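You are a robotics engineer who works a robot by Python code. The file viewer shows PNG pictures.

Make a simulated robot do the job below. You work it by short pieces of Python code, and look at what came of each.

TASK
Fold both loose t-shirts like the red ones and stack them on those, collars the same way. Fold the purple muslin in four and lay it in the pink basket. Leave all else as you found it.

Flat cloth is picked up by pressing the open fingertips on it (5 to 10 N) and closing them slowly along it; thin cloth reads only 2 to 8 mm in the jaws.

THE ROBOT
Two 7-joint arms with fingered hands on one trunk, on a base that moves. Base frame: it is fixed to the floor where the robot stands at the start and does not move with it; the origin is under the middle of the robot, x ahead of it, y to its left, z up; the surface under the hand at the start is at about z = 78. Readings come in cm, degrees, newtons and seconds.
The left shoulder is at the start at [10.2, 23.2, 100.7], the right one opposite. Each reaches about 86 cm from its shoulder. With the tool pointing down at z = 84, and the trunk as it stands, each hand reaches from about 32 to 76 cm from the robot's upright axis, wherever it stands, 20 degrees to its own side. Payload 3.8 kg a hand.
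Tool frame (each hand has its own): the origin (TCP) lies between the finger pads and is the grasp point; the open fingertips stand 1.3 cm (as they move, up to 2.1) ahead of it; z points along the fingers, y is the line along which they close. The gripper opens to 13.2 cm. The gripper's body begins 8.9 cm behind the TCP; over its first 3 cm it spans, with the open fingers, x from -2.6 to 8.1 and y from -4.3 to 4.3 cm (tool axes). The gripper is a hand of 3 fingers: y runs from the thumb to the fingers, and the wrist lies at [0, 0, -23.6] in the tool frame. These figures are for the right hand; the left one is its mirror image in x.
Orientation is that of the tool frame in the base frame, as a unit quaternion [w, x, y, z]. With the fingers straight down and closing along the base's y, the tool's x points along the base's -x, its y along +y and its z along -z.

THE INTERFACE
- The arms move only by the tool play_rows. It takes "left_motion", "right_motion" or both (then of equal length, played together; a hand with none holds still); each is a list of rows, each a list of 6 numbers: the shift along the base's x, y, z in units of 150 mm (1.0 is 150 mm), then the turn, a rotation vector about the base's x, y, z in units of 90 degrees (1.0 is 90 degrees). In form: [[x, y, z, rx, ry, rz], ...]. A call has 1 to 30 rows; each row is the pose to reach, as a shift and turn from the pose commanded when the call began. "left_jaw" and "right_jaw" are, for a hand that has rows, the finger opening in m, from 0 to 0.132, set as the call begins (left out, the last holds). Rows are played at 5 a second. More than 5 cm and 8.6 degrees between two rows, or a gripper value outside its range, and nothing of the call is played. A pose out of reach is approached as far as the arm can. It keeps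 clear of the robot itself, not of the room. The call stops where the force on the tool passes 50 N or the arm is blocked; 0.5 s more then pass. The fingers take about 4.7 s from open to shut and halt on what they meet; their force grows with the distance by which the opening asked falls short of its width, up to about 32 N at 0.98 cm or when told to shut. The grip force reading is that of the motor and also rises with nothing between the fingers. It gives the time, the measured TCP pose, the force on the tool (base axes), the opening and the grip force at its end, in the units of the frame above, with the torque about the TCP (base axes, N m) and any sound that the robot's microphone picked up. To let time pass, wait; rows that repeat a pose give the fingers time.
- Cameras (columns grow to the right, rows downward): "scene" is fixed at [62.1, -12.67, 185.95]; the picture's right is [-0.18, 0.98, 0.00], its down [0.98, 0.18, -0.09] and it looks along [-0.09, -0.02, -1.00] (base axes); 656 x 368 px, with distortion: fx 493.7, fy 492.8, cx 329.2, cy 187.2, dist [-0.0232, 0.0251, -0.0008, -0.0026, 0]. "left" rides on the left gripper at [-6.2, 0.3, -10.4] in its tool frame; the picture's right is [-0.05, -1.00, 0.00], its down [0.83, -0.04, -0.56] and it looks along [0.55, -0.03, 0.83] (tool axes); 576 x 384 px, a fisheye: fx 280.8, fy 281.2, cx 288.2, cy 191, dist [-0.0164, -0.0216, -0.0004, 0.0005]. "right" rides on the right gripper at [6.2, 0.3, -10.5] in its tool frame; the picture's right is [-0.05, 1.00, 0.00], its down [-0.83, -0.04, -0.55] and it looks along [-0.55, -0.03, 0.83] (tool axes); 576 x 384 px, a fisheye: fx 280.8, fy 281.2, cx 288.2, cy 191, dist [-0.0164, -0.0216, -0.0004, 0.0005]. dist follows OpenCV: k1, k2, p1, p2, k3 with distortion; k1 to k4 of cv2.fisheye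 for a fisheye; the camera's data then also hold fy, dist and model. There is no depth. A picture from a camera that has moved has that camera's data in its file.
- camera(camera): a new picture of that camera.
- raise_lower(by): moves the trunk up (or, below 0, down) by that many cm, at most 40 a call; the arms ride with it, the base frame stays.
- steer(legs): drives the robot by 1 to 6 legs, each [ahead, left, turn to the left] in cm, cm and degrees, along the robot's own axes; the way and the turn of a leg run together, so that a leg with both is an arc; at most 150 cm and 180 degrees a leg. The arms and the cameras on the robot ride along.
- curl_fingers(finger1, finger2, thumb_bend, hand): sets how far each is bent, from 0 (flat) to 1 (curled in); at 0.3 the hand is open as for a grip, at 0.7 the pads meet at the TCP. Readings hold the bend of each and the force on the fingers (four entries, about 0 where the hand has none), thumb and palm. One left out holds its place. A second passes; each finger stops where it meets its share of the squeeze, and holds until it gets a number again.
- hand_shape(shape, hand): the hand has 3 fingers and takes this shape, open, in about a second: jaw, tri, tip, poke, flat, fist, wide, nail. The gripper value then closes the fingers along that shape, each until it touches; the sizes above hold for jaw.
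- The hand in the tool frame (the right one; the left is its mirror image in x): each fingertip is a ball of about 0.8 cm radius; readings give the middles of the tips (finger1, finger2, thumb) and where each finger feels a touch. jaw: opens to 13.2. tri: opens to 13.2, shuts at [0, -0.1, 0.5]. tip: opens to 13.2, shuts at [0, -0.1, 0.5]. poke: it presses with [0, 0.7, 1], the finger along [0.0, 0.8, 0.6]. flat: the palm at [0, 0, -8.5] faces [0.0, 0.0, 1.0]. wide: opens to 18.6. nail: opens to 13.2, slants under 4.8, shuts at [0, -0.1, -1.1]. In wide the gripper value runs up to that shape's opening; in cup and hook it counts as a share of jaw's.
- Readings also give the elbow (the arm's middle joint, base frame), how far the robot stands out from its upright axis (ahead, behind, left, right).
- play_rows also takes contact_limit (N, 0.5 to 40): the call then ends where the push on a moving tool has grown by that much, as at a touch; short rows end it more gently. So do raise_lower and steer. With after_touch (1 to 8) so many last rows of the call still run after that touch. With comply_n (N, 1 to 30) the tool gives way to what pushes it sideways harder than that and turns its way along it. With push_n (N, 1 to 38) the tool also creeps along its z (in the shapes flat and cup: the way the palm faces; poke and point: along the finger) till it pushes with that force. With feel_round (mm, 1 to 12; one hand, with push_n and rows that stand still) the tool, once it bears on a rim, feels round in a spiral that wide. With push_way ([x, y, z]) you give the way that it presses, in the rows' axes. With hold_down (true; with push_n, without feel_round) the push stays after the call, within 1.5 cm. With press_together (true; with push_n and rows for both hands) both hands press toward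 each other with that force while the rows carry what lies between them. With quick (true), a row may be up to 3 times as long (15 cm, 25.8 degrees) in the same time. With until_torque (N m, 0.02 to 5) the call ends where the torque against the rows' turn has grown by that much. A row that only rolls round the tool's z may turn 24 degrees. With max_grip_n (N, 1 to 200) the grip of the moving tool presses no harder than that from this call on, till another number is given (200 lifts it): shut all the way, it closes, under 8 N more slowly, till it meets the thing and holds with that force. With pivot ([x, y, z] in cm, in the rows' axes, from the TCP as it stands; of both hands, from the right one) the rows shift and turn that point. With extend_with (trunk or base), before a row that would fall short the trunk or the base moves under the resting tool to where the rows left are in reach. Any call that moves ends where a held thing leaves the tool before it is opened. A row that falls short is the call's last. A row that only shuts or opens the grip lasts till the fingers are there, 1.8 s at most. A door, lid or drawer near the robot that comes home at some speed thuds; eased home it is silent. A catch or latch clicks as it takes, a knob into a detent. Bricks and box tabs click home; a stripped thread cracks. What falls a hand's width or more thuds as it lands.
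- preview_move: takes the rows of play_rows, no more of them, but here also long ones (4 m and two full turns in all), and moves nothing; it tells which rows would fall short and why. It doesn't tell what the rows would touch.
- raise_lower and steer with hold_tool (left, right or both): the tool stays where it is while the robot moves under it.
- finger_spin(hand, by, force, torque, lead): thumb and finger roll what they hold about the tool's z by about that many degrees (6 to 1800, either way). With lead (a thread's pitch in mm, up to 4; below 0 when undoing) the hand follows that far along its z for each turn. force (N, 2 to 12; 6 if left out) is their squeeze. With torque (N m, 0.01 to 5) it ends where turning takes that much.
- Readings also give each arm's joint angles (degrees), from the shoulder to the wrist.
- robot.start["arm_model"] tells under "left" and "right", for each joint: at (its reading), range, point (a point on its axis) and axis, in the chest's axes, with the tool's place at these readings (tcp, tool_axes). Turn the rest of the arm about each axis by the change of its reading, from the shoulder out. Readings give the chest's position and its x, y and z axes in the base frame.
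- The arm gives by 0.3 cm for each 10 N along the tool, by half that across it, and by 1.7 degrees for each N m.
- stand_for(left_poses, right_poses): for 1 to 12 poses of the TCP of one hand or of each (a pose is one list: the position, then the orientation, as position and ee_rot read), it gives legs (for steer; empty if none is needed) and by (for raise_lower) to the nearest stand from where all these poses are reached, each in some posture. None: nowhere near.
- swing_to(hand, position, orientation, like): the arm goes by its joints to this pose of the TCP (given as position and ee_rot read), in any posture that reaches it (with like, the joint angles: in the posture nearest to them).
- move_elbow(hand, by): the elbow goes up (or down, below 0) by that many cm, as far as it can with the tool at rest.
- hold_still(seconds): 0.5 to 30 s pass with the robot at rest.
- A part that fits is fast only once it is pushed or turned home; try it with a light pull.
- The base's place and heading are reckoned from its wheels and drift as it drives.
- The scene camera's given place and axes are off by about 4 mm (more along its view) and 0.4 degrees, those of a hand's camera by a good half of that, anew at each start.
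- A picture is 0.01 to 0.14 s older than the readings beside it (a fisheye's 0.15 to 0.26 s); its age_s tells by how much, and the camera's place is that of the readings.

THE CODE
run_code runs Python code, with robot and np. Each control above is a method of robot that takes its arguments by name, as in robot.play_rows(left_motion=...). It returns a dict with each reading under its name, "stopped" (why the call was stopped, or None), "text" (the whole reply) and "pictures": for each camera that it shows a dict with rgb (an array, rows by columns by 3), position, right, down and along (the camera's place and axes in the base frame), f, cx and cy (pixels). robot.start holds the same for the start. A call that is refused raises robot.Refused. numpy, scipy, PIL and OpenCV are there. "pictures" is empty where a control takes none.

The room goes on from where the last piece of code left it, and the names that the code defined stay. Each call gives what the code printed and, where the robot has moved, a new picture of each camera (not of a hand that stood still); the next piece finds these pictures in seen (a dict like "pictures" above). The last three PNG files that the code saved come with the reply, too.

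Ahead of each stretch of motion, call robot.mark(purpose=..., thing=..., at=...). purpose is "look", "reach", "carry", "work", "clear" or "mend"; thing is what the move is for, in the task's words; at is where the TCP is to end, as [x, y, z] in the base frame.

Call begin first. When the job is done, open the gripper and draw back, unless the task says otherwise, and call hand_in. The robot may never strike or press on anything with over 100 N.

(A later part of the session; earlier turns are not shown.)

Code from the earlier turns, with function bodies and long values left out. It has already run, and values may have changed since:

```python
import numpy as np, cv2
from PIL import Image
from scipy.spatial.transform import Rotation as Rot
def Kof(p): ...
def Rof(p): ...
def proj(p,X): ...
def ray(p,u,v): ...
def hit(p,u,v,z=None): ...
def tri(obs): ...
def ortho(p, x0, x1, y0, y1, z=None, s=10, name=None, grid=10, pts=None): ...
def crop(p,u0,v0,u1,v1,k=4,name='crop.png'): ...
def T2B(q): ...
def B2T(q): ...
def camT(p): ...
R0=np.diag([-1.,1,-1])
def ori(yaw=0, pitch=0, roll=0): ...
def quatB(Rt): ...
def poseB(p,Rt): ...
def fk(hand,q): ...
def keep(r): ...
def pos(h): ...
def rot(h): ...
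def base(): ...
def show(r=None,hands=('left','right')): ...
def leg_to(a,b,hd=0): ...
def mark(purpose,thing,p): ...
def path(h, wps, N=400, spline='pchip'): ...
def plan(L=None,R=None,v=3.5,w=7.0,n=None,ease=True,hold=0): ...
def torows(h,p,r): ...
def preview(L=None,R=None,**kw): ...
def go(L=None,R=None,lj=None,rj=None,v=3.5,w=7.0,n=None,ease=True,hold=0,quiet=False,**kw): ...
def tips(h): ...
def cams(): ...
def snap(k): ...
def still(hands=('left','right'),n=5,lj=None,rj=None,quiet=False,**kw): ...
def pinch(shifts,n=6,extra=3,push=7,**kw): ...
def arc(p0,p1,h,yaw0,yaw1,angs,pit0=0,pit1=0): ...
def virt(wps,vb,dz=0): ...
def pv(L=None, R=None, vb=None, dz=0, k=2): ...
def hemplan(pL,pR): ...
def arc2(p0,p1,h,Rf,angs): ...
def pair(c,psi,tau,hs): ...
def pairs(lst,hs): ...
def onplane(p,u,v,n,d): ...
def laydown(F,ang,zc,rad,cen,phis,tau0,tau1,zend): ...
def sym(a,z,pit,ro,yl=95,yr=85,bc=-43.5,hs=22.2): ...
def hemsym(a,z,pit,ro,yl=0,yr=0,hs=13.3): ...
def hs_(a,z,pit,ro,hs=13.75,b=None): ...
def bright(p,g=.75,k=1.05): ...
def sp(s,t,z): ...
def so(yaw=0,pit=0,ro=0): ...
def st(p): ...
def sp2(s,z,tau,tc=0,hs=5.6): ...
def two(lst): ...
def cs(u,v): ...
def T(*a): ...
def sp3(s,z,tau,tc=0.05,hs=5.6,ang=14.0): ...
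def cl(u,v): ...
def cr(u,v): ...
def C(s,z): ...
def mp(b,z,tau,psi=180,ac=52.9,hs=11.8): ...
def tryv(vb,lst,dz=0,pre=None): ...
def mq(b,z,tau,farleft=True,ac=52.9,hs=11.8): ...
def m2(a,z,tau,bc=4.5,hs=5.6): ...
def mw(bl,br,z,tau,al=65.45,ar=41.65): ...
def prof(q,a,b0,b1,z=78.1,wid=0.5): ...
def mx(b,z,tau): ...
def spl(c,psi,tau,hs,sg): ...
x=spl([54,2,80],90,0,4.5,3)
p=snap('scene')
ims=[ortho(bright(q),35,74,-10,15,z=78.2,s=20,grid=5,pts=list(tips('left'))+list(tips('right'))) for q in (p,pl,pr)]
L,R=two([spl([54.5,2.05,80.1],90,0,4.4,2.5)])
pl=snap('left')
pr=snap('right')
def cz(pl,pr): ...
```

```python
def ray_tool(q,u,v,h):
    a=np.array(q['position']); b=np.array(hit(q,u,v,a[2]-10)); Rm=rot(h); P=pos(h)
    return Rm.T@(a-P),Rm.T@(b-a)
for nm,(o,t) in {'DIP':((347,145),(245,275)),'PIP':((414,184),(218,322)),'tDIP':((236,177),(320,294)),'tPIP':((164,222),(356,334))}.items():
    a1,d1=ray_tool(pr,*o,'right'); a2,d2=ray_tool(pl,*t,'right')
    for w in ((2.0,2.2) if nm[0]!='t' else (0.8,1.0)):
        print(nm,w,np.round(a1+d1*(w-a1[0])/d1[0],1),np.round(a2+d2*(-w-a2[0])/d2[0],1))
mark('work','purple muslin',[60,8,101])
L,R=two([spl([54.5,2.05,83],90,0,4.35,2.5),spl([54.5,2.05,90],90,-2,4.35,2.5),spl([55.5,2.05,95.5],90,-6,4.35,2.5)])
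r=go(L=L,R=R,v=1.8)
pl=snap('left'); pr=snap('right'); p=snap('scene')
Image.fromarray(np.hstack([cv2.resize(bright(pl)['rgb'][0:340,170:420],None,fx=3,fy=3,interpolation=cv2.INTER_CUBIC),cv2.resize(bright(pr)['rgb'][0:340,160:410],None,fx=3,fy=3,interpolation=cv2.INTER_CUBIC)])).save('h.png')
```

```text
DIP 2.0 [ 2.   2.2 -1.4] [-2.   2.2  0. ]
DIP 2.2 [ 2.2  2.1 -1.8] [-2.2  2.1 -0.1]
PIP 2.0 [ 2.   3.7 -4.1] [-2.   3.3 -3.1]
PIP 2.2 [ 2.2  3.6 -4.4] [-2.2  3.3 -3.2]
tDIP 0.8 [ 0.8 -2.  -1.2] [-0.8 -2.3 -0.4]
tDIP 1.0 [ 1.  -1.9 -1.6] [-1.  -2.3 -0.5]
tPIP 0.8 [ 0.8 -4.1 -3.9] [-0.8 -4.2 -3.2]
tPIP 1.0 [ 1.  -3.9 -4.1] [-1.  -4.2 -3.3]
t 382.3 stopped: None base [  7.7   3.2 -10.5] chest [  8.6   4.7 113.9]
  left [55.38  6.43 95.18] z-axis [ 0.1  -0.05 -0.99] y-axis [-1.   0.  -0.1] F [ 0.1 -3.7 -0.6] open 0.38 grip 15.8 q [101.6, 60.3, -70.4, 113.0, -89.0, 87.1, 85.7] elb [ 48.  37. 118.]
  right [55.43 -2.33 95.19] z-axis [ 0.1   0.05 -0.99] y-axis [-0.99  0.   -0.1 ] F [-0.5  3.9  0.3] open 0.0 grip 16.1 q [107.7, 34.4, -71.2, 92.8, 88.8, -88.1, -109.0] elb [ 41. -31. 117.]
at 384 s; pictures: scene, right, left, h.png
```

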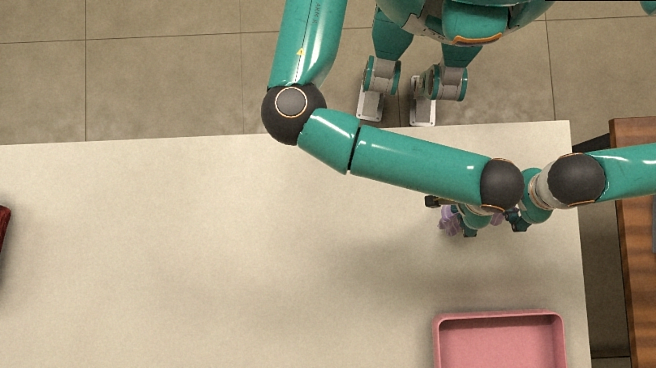

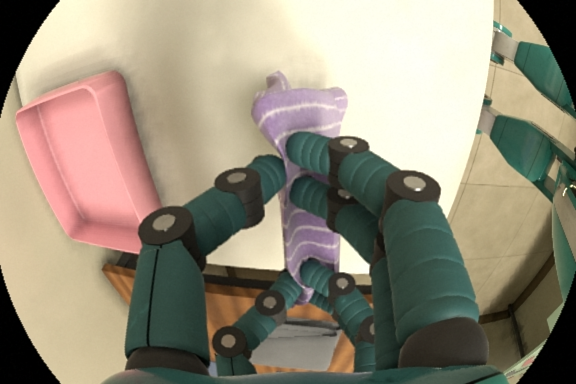

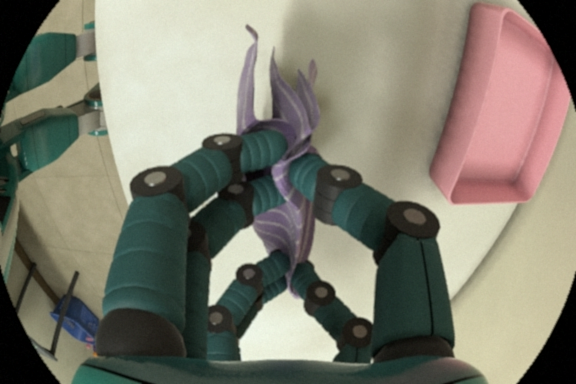

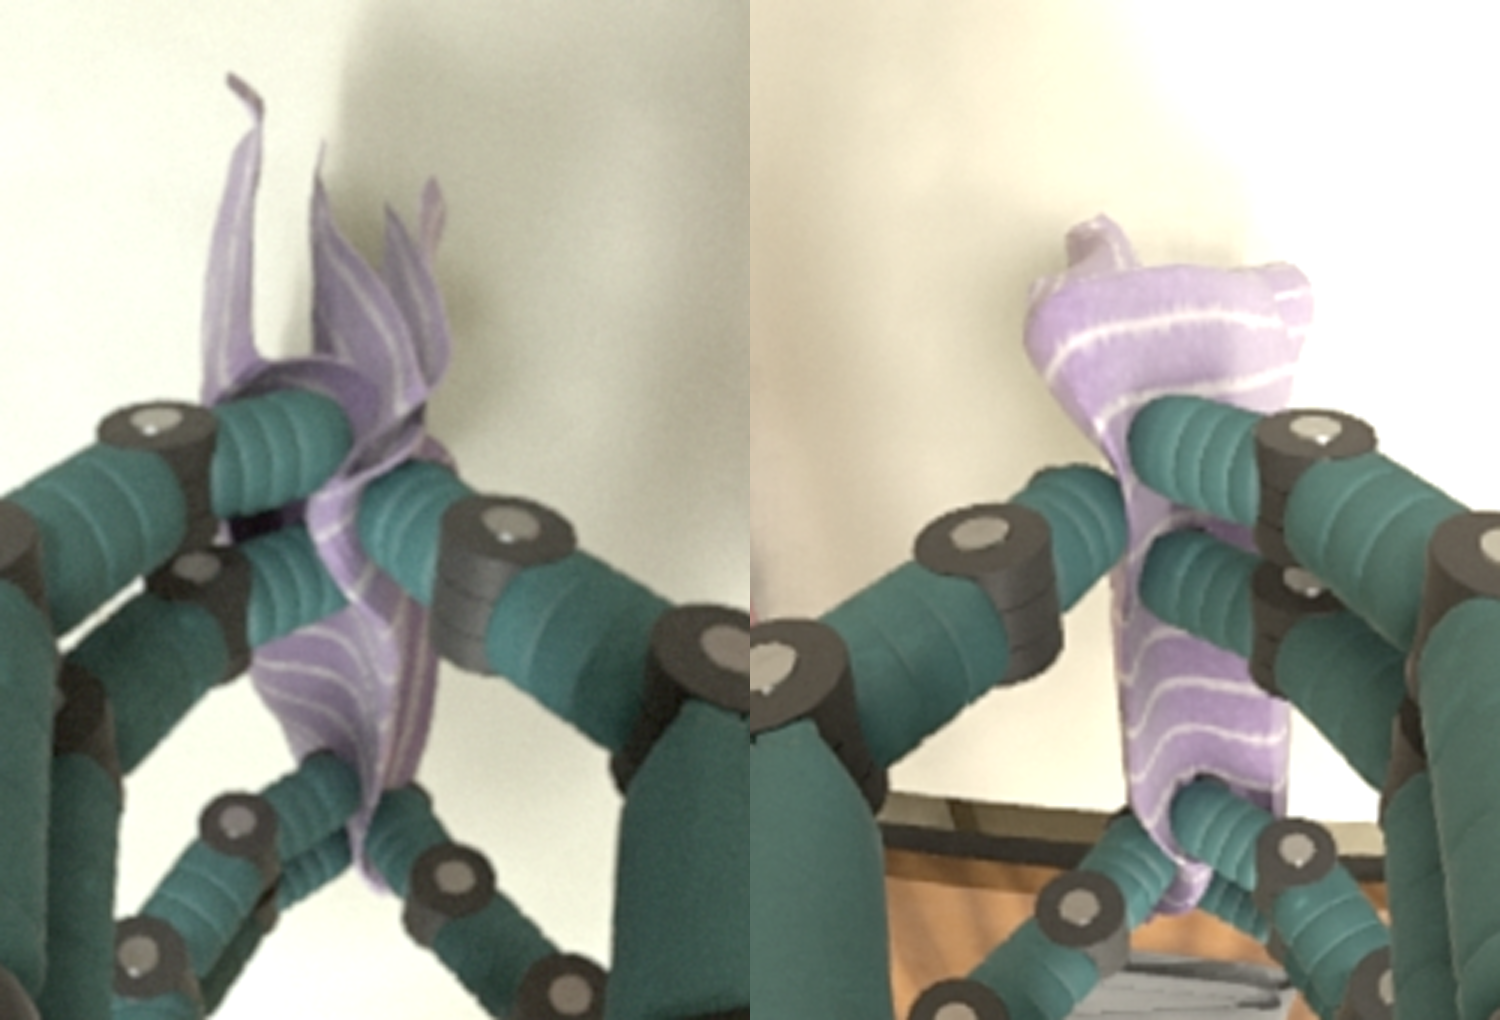

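```python
rows=[]
for z in (83.7,78.4):
    rows.append(np.hstack([np.array(ortho(bright(q),70,106,-12,28,z=z,s=12.5,grid=5)) for q in (p,pl,pr)]))
Image.fromarray(np.vstack(rows)).save('o.png')
a1=cv2.resize(bright(pl)['rgb'][0:230,410:576],None,fx=4,fy=4,interpolation=cv2.INTER_CUBIC)
a2=cv2.resize(bright(pr)['rgb'][50:280,0:180],None,fx=4,fy=4,interpolation=cv2.INTER_CUBIC)
Image.fromarray(np.hstack([a1,a2])).save('h.png')
```

```text
at 384 s; pictures: o.png, h.png
```

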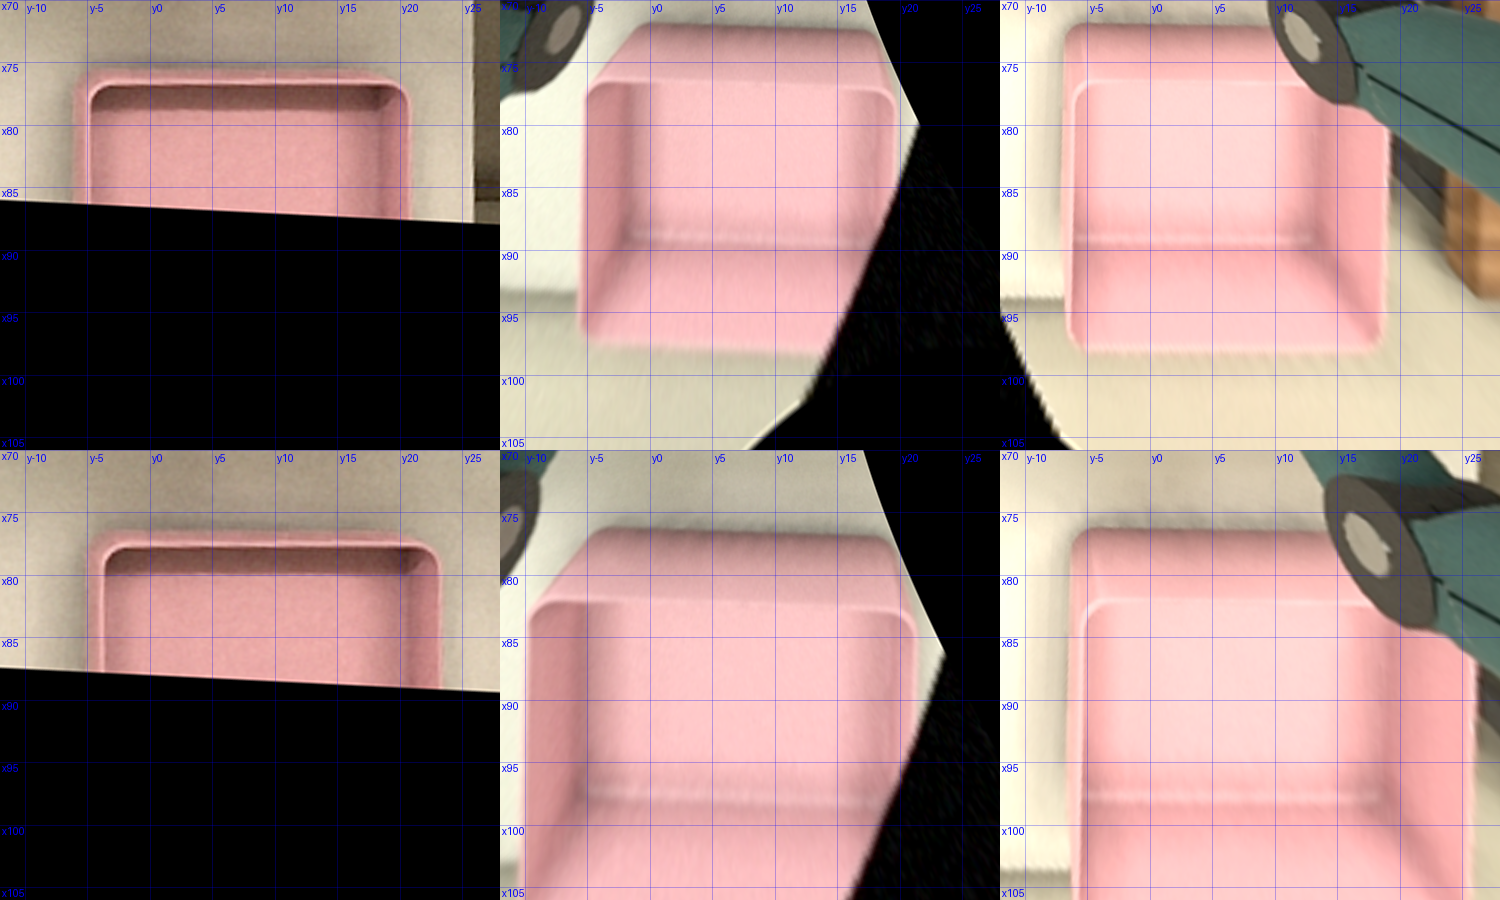

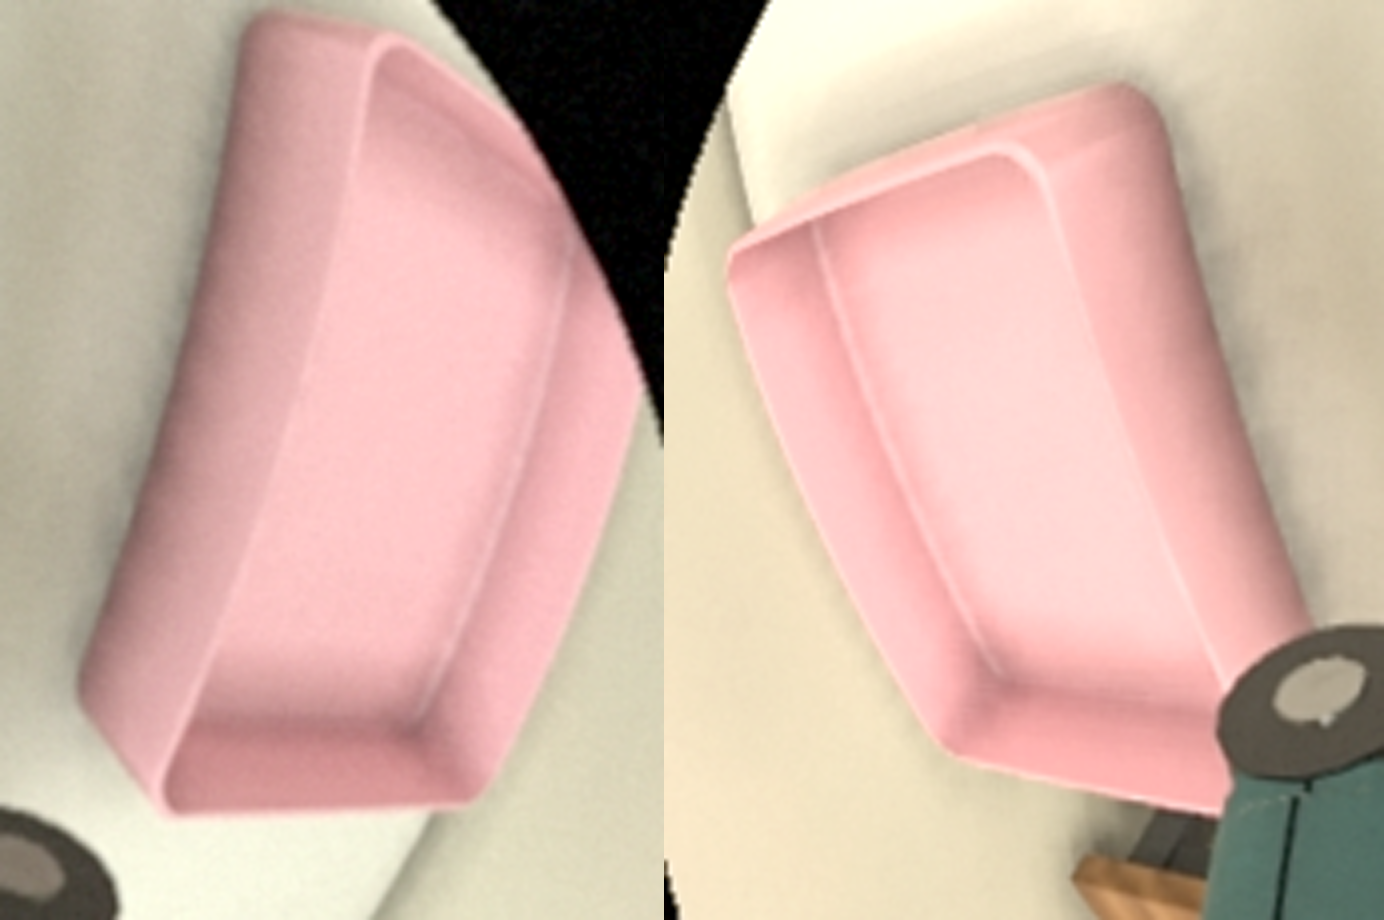

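```python
print('feet',[np.round(hit(p,u,v,2),1) for u,v in [(412,126),(436,126),(357,121),(382,123)]],base())
def bk(a,z,tau,bc=7.3,psi=90): return spl([a,bc,z],psi,tau,4.25,2.5)
for vb in ([23.5,3.5,3],[22,4,2],[21,5,0]):
    h=np.radians(vb[2])
    pre=[spl([vb[0]+58*np.cos(h),vb[1]+58*np.sin(h),100.5],90+vb[2],-20,4.25,2.5)]
    L,R=two(pre+[bk(100.5,98.8,-36),bk(98.5,94.5,-34),bk(95,90.5,-32),bk(91,86.5,-28),bk(87,83,-22),bk(84,81,-16),bk(83.2,80.6,-14),bk(84,90,-14)])
    pv(L,R,vb=vb)
```

```text
feet [array([19.5,  7. ,  2. ]), array([19.8, 16.1,  2. ]), array([ 16.6, -13.7,   2. ]), array([17.8, -4.3,  2. ])] [  7.71030086   3.18743795 -10.53      ]
[23.5, 3.5, 3] | every row is in reach
[22, 4, 2] | every row is in reach
[21, 5, 0] | right hand would fall short: row 4 (row 4: the arm is stretched; short by 0.9 cm and 1.0 degrees; another posture of the arm reaches the last pose; with extend_with the robot looks for a place from which the rows are in reach)
at 384 s; pictures: scene
```

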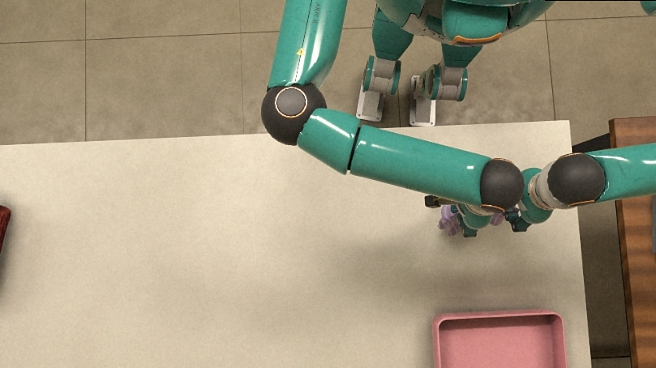

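```python
mark('carry','purple muslin',[83.2,11.5,80.6])
r=keep(robot.steer(legs=[leg_to(22.7,3.8,2)])); show()
c0=(pos('left')+pos('right'))/2
L,R=two([spl([c0[0]+4,c0[1]-1.5,99.5],98,-11,4.25,2.5),bk(87,100.5,-24,bc=8.3,psi=92),bk(100.0,99.0,-36)])
x=pv(L,R)
if 'fall short' not in x['text'] and not r['stopped']:
    r=go(L=L,R=R,v=2.6)
    pl=snap('left'); pr=snap('right'); p=snap('scene')
    Image.fromarray(np.hstack([cv2.resize(bright(pl)['rgb'][0:340,60:400],None,fx=2.25,fy=2.25,interpolation=cv2.INTER_CUBIC),cv2.resize(bright(pr)['rgb'][0:340,176:516],None,fx=2.25,fy=2.25,interpolation=cv2.INTER_CUBIC)])).save('h.png')
    Image.fromarray(np.hstack([np.array(ortho(bright(q),70,110,-12,28,z=83.6,s=17,grid=5)) for q in (pl,pr)])).save('o.png')
```

```text
t 389.2 stopped: stopped in leg 1: the robot was blocked (the scanner: something stands in the base's way); the commanded pose is now the measured one base [19.4  3.1 -1. ] chest [ 19.9   7.7 113.9]
  left [65.87 14.62 95.18] z-axis [ 0.1  -0.03 -0.99] y-axis [-0.98 -0.17 -0.1 ] F [-0.6 -0.8 -0.7] open 0.35 grip 15.8 q [101.7, 60.2, -70.4, 112.8, -89.0, 87.2, 85.7] elb [ 53.  43. 118.]
  right [67.28  6.05 95.17] z-axis [ 0.09  0.06 -0.99] y-axis [-0.98 -0.16 -0.1 ] F [-0.9  1.2  0.3] open 0.0 grip 15.8 q [107.7, 34.3, -71.3, 92.7, 88.8, -88.2, -108.9] elb [ 57. -24. 117.]
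None | right hand would fall short: row 6 (row 6: the arm is stretched; short by 4.2 cm and 4.0 degrees; no clear posture reaches the last pose from here; it does with the base 10.0 cm ahead and 0.0 to the left; with extend_with the robot looks for a place from which the rows are in reach)
at 389 s; pictures: scene, right, left
```

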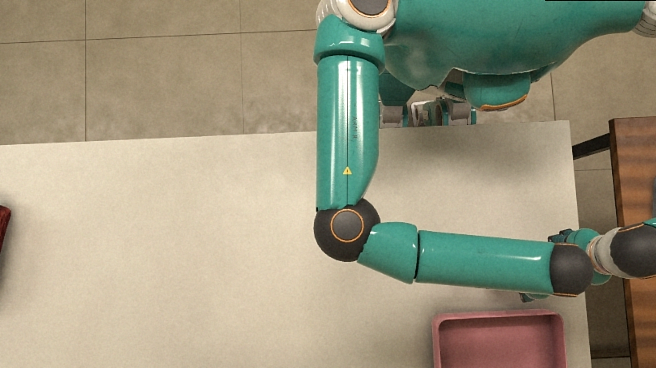

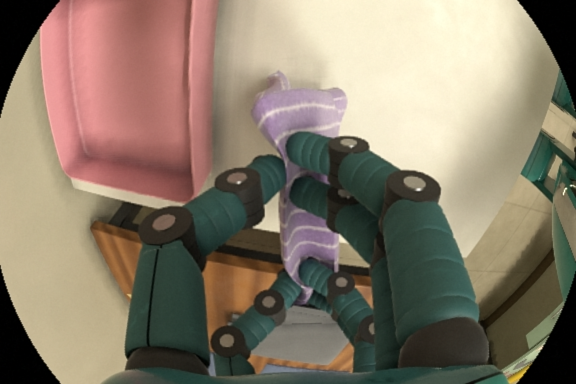

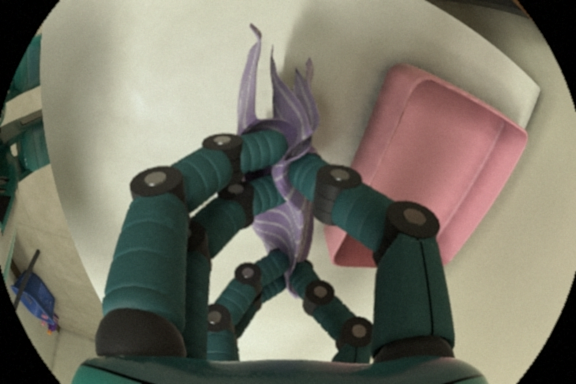

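```python
print(r['text'][-700:])
for a0,t0,bc in [(99.5,-48,6.0),(98.5,-45,6.0),(98,-42,5.5),(99,-52,6.5)]:
    W=[spl([70.5,9,99.5],96,-12,4.25,2.5),bk(86,100.5,-30,bc=bc+0.7,psi=91),bk(a0,98.3,t0,bc),bk(a0-1.7,94,t0+1,bc),bk(94.5,90.3,-40,bc),bk(91,86.5,-33,bc),bk(87,83,-24,bc),bk(84,81,-16,bc),bk(83.2,80.6,-14,bc),bk(84,90,-14,bc)]
    L,R=two(W); print(a0,t0,bc,end=' '); pv(L,R)
```

```text
gripper_force: 15.8
right_shape: jaw
right_bend: [0.71, 0.71, 0.7]
right_finger forces: [0.0, 0.0, 0.1, 0.0, 0.1, 0.0]
right_fingertips: [[1.19, 0.57, 0.58], [-1.26, 0.63, 0.53], [-0.03, -1.01, 0.52]]
right_joint angles: [107.7, 34.3, -71.3, 92.7, 88.8, -88.2, -108.9]
right_elbow: [61.31, -10.9, 117.1]
trunk travel left (down, up): [-43.5, 4.7]
robot x, y, heading: [18.27, 7.33, 11.8]
stands out: [53.0, 28.0, 47.0, 33.0]
chest position: [19.92, 7.74, 113.88]
chest axes: [[0.9289, 0.1968, -0.3138], [-0.2073, 0.9783, 0.0], [0.307, 0.065, 0.9495]]
stops so far: 1
stopped in leg 1: the robot was blocked (the scanner: something stands in the base's way); the commanded pose is now the measured one
99.5 -48 6.0 None | every row is in reach
98.5 -45 6.0 None | every row is in reach
98 -42 5.5 None | every row is in reach
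99 -52 6.5 None | every row is in reach
at 389 s; pictures: scene
```

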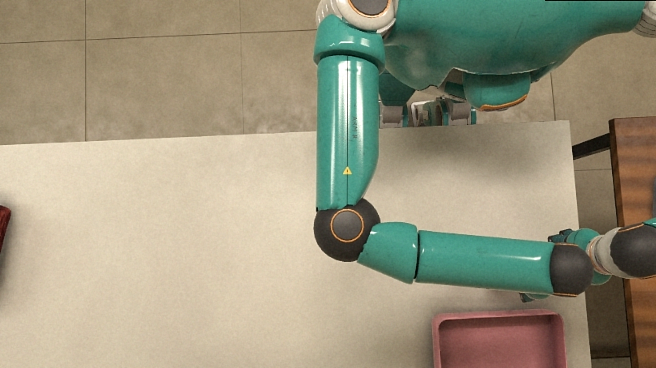

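```python
bc=6.3
L,R=two([spl([70.5,9,99.5],96,-12,4.25,2.5),bk(86,100.3,-30,bc=bc+0.7,psi=91),bk(99.3,98.8,-48,bc)])
x=pv(L,R)
if 'fall short' not in x['text']:
    r=go(L=L,R=R,v=2.6)
    pl=snap('left'); pr=snap('right'); p=snap('scene')
    Image.fromarray(np.hstack([cv2.resize(bright(pl)['rgb'][0:340,40:380],None,fx=2.25,fy=2.25,interpolation=cv2.INTER_CUBIC),cv2.resize(bright(pr)['rgb'][0:340,196:536],None,fx=2.25,fy=2.25,interpolation=cv2.INTER_CUBIC)])).save('h.png')
    Image.fromarray(np.hstack([np.array(ortho(bright(q),70,110,-12,28,z=83.6,s=17,grid=5)) for q in (pl,pr)])).save('o.png')
    print(pl['position'],pr['position'])
```

```text
None | every row is in reach
t 393.2 stopped: None base [19.4  3.1 -1. ] chest [ 19.9   7.7 114. ]
  left [99.31 10.55 98.81] z-axis [ 0.74 -0.04 -0.67] y-axis [-0.67  0.   -0.74] F [-0.3 -1.3  0. ] open 0.28 grip 15.9 q [104.4, 34.0, -74.9, 54.5, -124.5, 54.6, 54.3] elb [ 58.  30. 115.]
  right [99.35  2.07 98.81] z-axis [ 0.74  0.05 -0.67] y-axis [-0.67 -0.   -0.74] F [-0.   1.1  0.1] open 0.0 grip 15.7 q [108.3, 19.8, -75.7, 39.1, 57.1, -52.7, -128.0] elb [ 57. -16. 115.]
[ 91.52128722  17.18594732 105.42      ] [ 91.57044476  -4.61937735 105.34      ]
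at 394 s; pictures: scene, right, left, h.png, o.png
```

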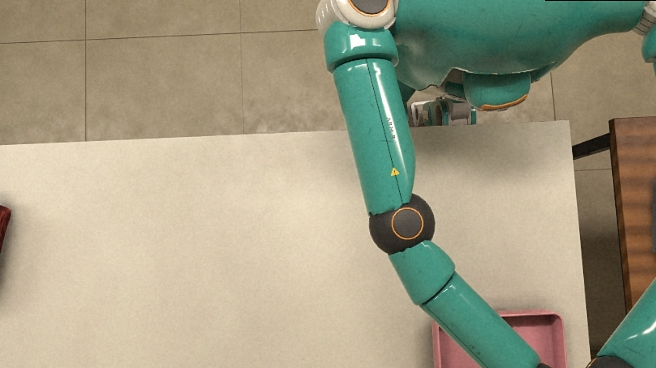

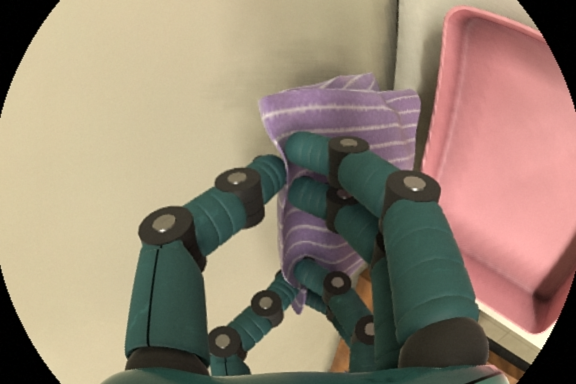

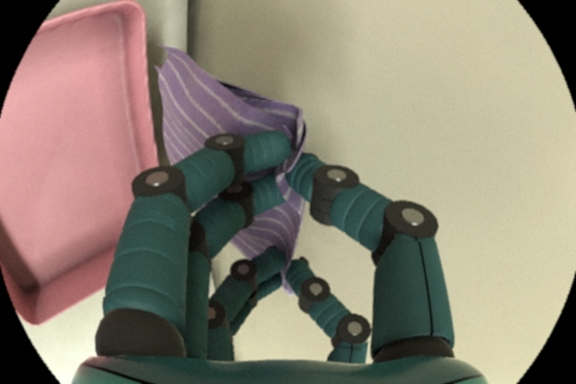

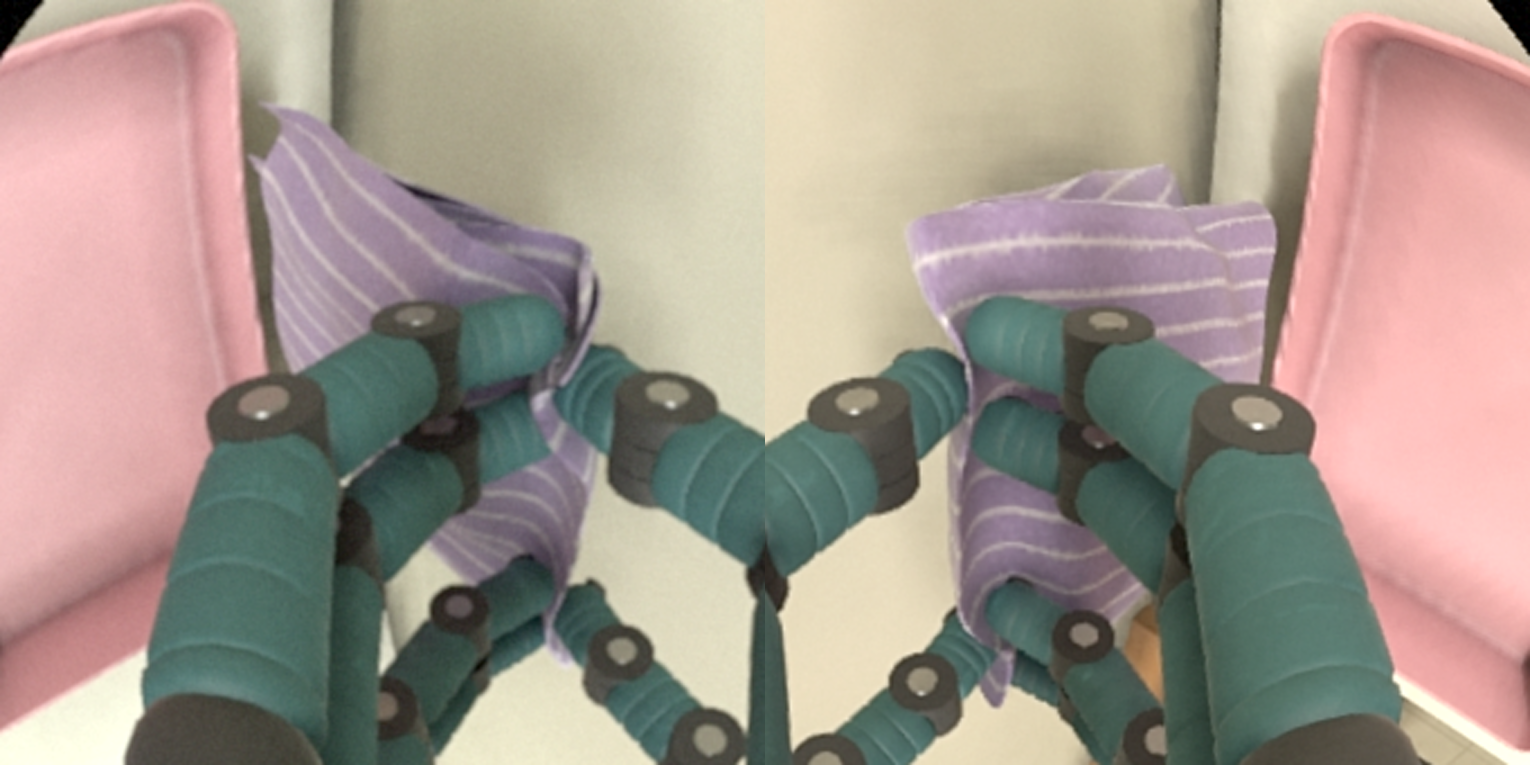

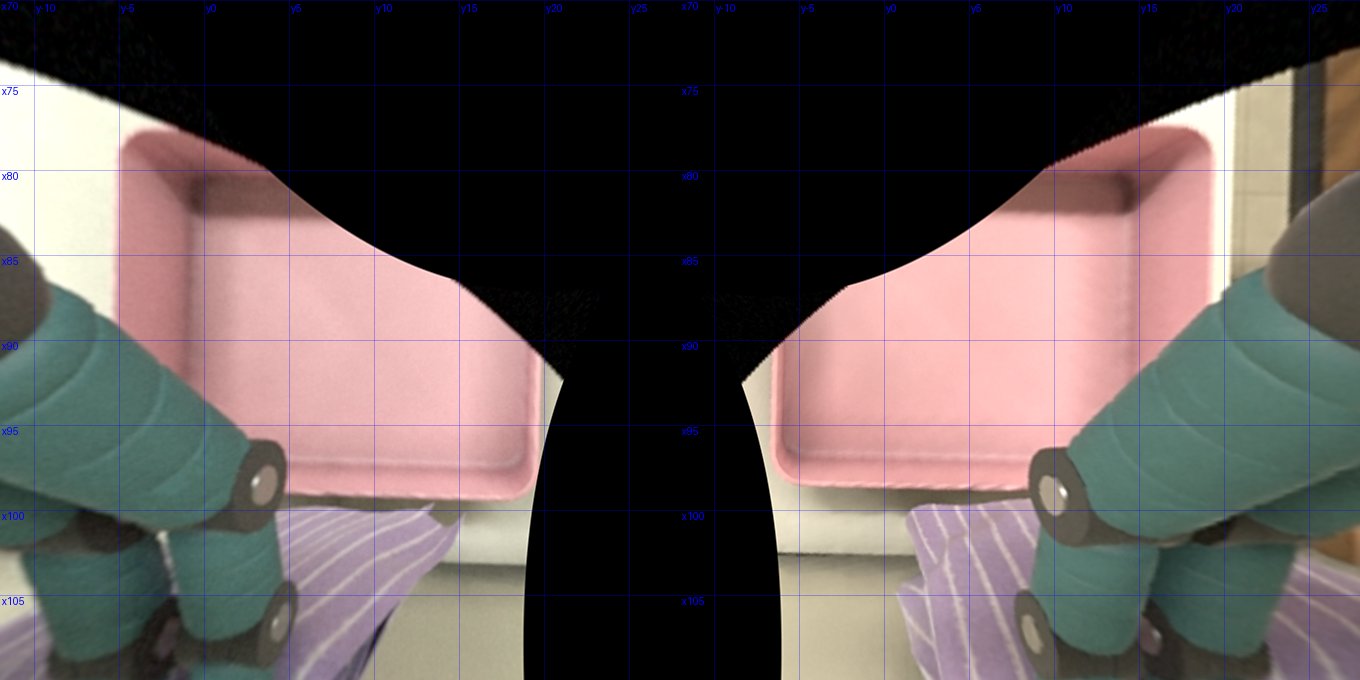

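```python
bc=6.6
L,R=two([bk(99.4,95.6,-48,6.3),bk(96.8,92,-44,6.4),bk(92.8,87.6,-36,bc),bk(88.3,83.6,-26,bc),bk(85.6,81.7,-19,bc)])
x=pv(L,R)
if 'fall short' not in x['text']:
    r=go(L=L,R=R,v=1.5)
    pl=snap('left'); pr=snap('right'); p=snap('scene')
    Image.fromarray(np.hstack([np.array(ortho(bright(q),72,104,-10,24,z=78.8,s=15,grid=5)) for q in (p,pl,pr)])).save('o.png')
```

```text
None | every row is in reach
t 398.4 stopped: None base [19.4  3.1 -1. ] chest [ 19.9   7.8 113.9]
  left [85.59 10.8  81.69] z-axis [ 0.33 -0.04 -0.94] y-axis [-0.94 -0.   -0.33] F [ 0.1 -1.3 -0.3] open 0.28 grip 15.7 q [93.7, 36.3, -76.8, 67.1, -109.7, 66.4, 55.6] elb [ 57.  33. 109.]
  right [85.54  2.3  81.71] z-axis [ 0.32  0.04 -0.95] y-axis [-0.95 -0.   -0.32] F [-0.2  1.4  0.3] open 0.0 grip 15.9 q [97.1, 22.2, -76.2, 53.8, 70.1, -67.7, -125.8] elb [ 57. -20. 109.]
at 398 s; pictures: scene, right, left, o.png
```

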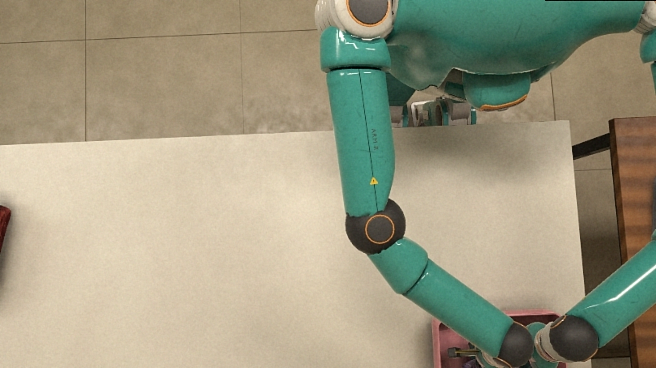

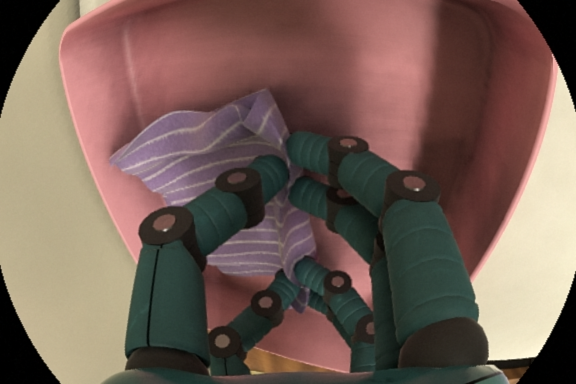

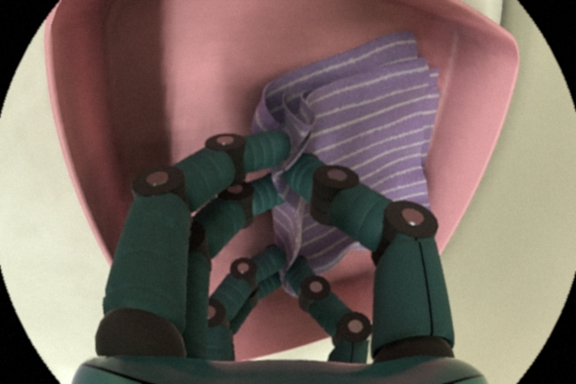

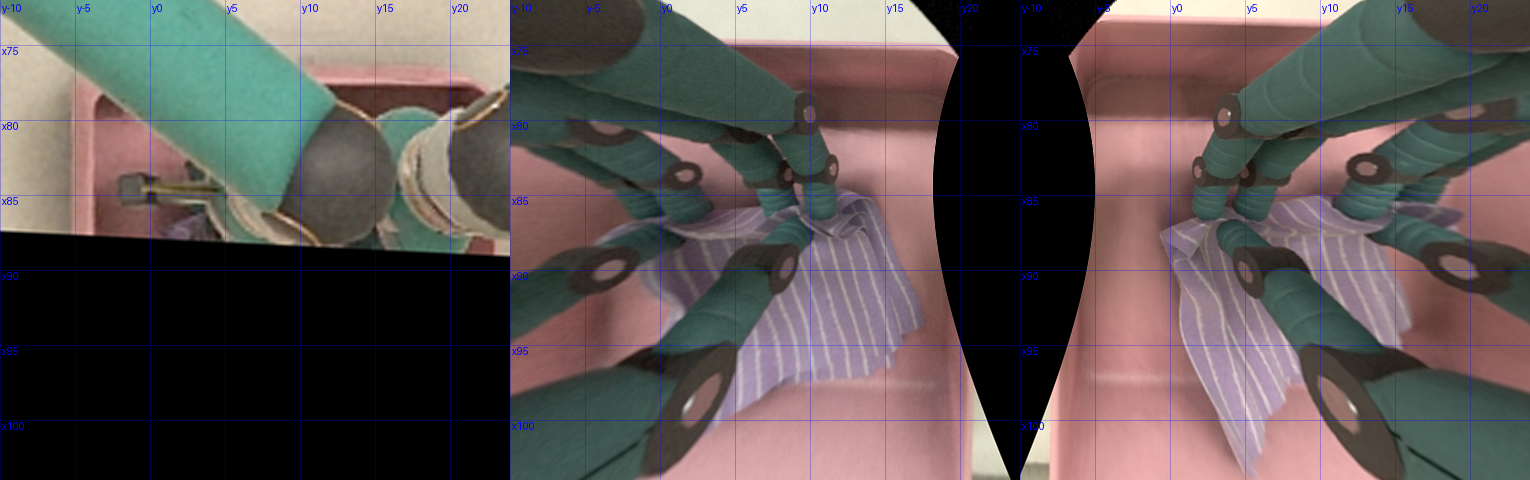

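```python
def br2(q): return np.clip(q['rgb'].astype(float)*1.55,0,255).astype(np.uint8)
Image.fromarray(np.hstack([cv2.resize(br2(pl)[10:320,230:480],None,fx=3.1,fy=3.1,interpolation=cv2.INTER_CUBIC),cv2.resize(br2(pr)[10:320,90:340],None,fx=3.1,fy=3.1,interpolation=cv2.INTER_CUBIC)])).save('h.png')
Image.fromarray(np.hstack([np.array(ortho(bright(q),72,104,-10,24,z=83.5,s=15,grid=5)) for q in (pl,pr)])).save('o.png')
for z in (79,80,81,82): print(z,hit(pr,111,159,z))
print(pl['position'],pr['position'])
```

```text
79 [102.86880206   4.84440334  79.        ]
80 [101.15994772   4.09590992  80.        ]
81 [99.45109338  3.34741649 81.        ]
82 [97.74223903  2.59892306 82.        ]
[81.88444314 17.47306418 91.14      ] [81.96951344 -4.30967125 91.23      ]
at 398 s; pictures: h.png, o.png
```

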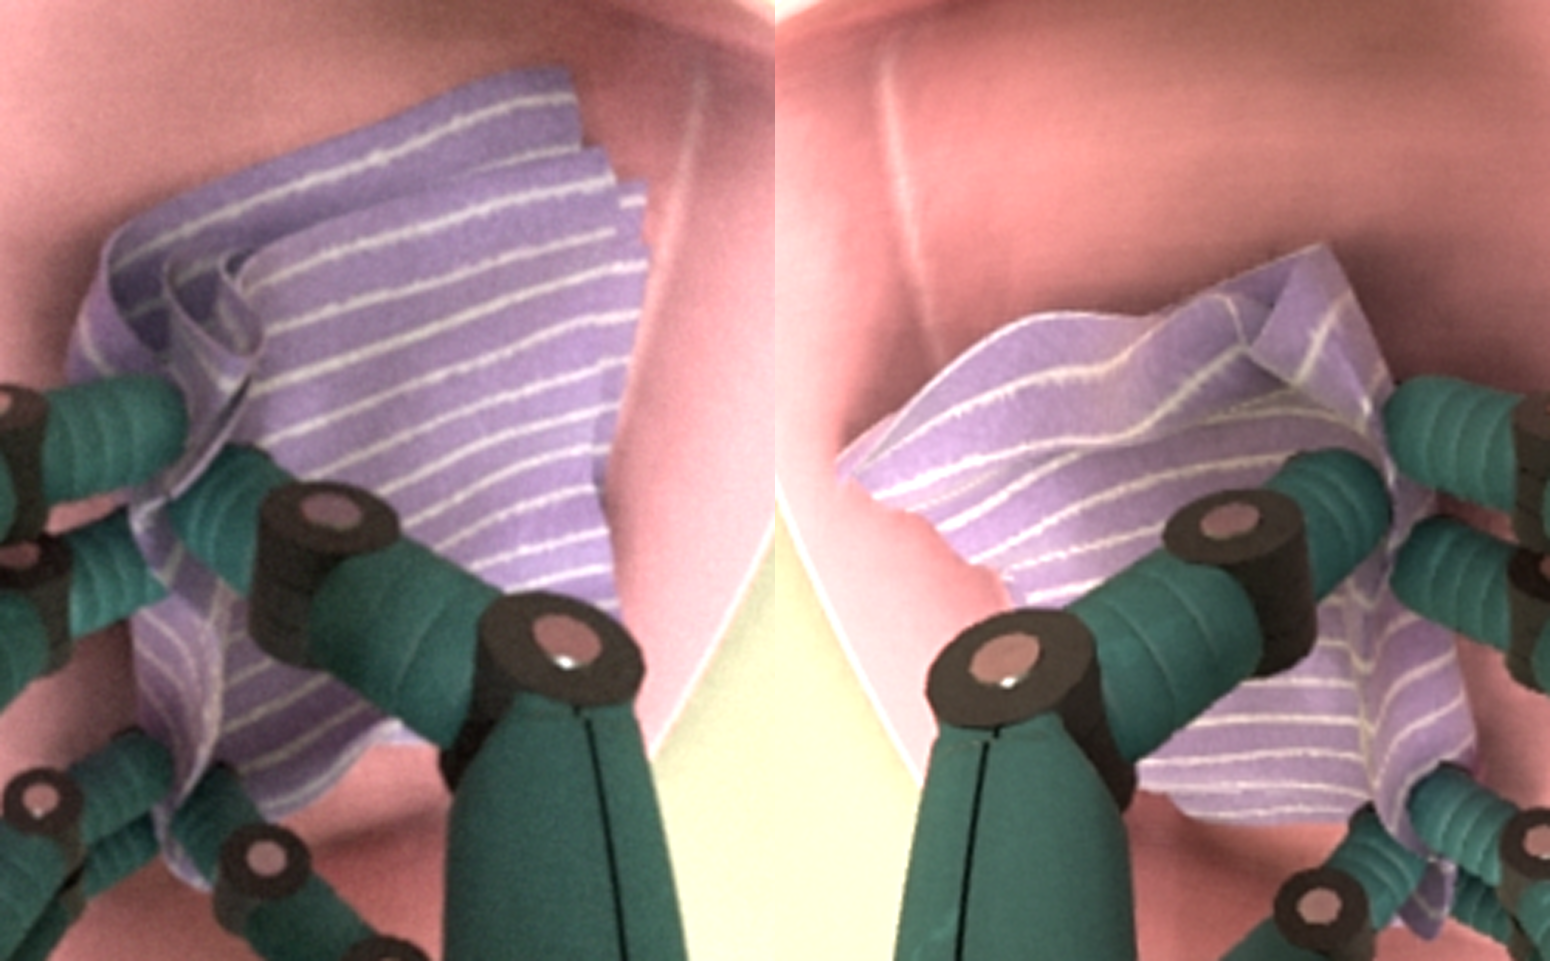

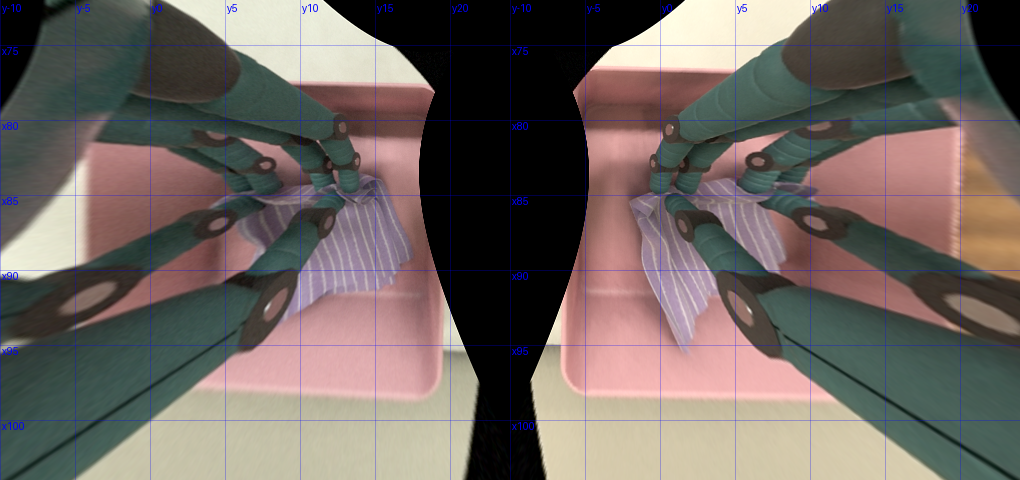

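```python
L,R=two([bk(82.9,81.6,-8,6.6),bk(82.9,80.5,-8,6.6)])
x=pv(L,R)
if 'fall short' not in x['text']:
    r=go(L=L,R=R,v=0.8,w=3)
    pl=snap('left'); pr=snap('right'); p=snap('scene')
    Image.fromarray(np.hstack([cv2.resize(br2(pl)[10:320,200:470],None,fx=2.85,fy=2.85,interpolation=cv2.INTER_CUBIC),cv2.resize(br2(pr)[10:320,100:370],None,fx=2.85,fy=2.85,interpolation=cv2.INTER_CUBIC)])).save('h.png')
    Image.fromarray(np.hstack([np.array(ortho(bright(q),72,104,-10,24,z=78.8,s=15,grid=5)) for q in (p,pl,pr)])).save('o.png')
```

```text
None | every row is in reach
t 400.1 stopped: None base [19.4  3.1 -1. ] chest [ 19.8   7.7 113.9]
  left [82.91 10.82 80.76] z-axis [ 0.14 -0.05 -0.99] y-axis [-0.99 -0.01 -0.14] F [ 1.8 -1.7  4.1] open 0.28 grip 15.7 q [93.6, 33.7, -74.6, 60.0, -99.7, 73.4, 47.8] elb [ 57.  32. 109.]
  right [82.82  2.43 80.58] z-axis [ 0.14  0.04 -0.99] y-axis [-0.99  0.   -0.14] F [-0.4  1.3  2.2] open 0.0 grip 16.0 q [97.0, 18.2, -73.1, 44.7, 77.9, -74.8, -133.8] elb [ 57. -17. 108.]
at 400 s; pictures: scene, right, left, h.png, o.png
```

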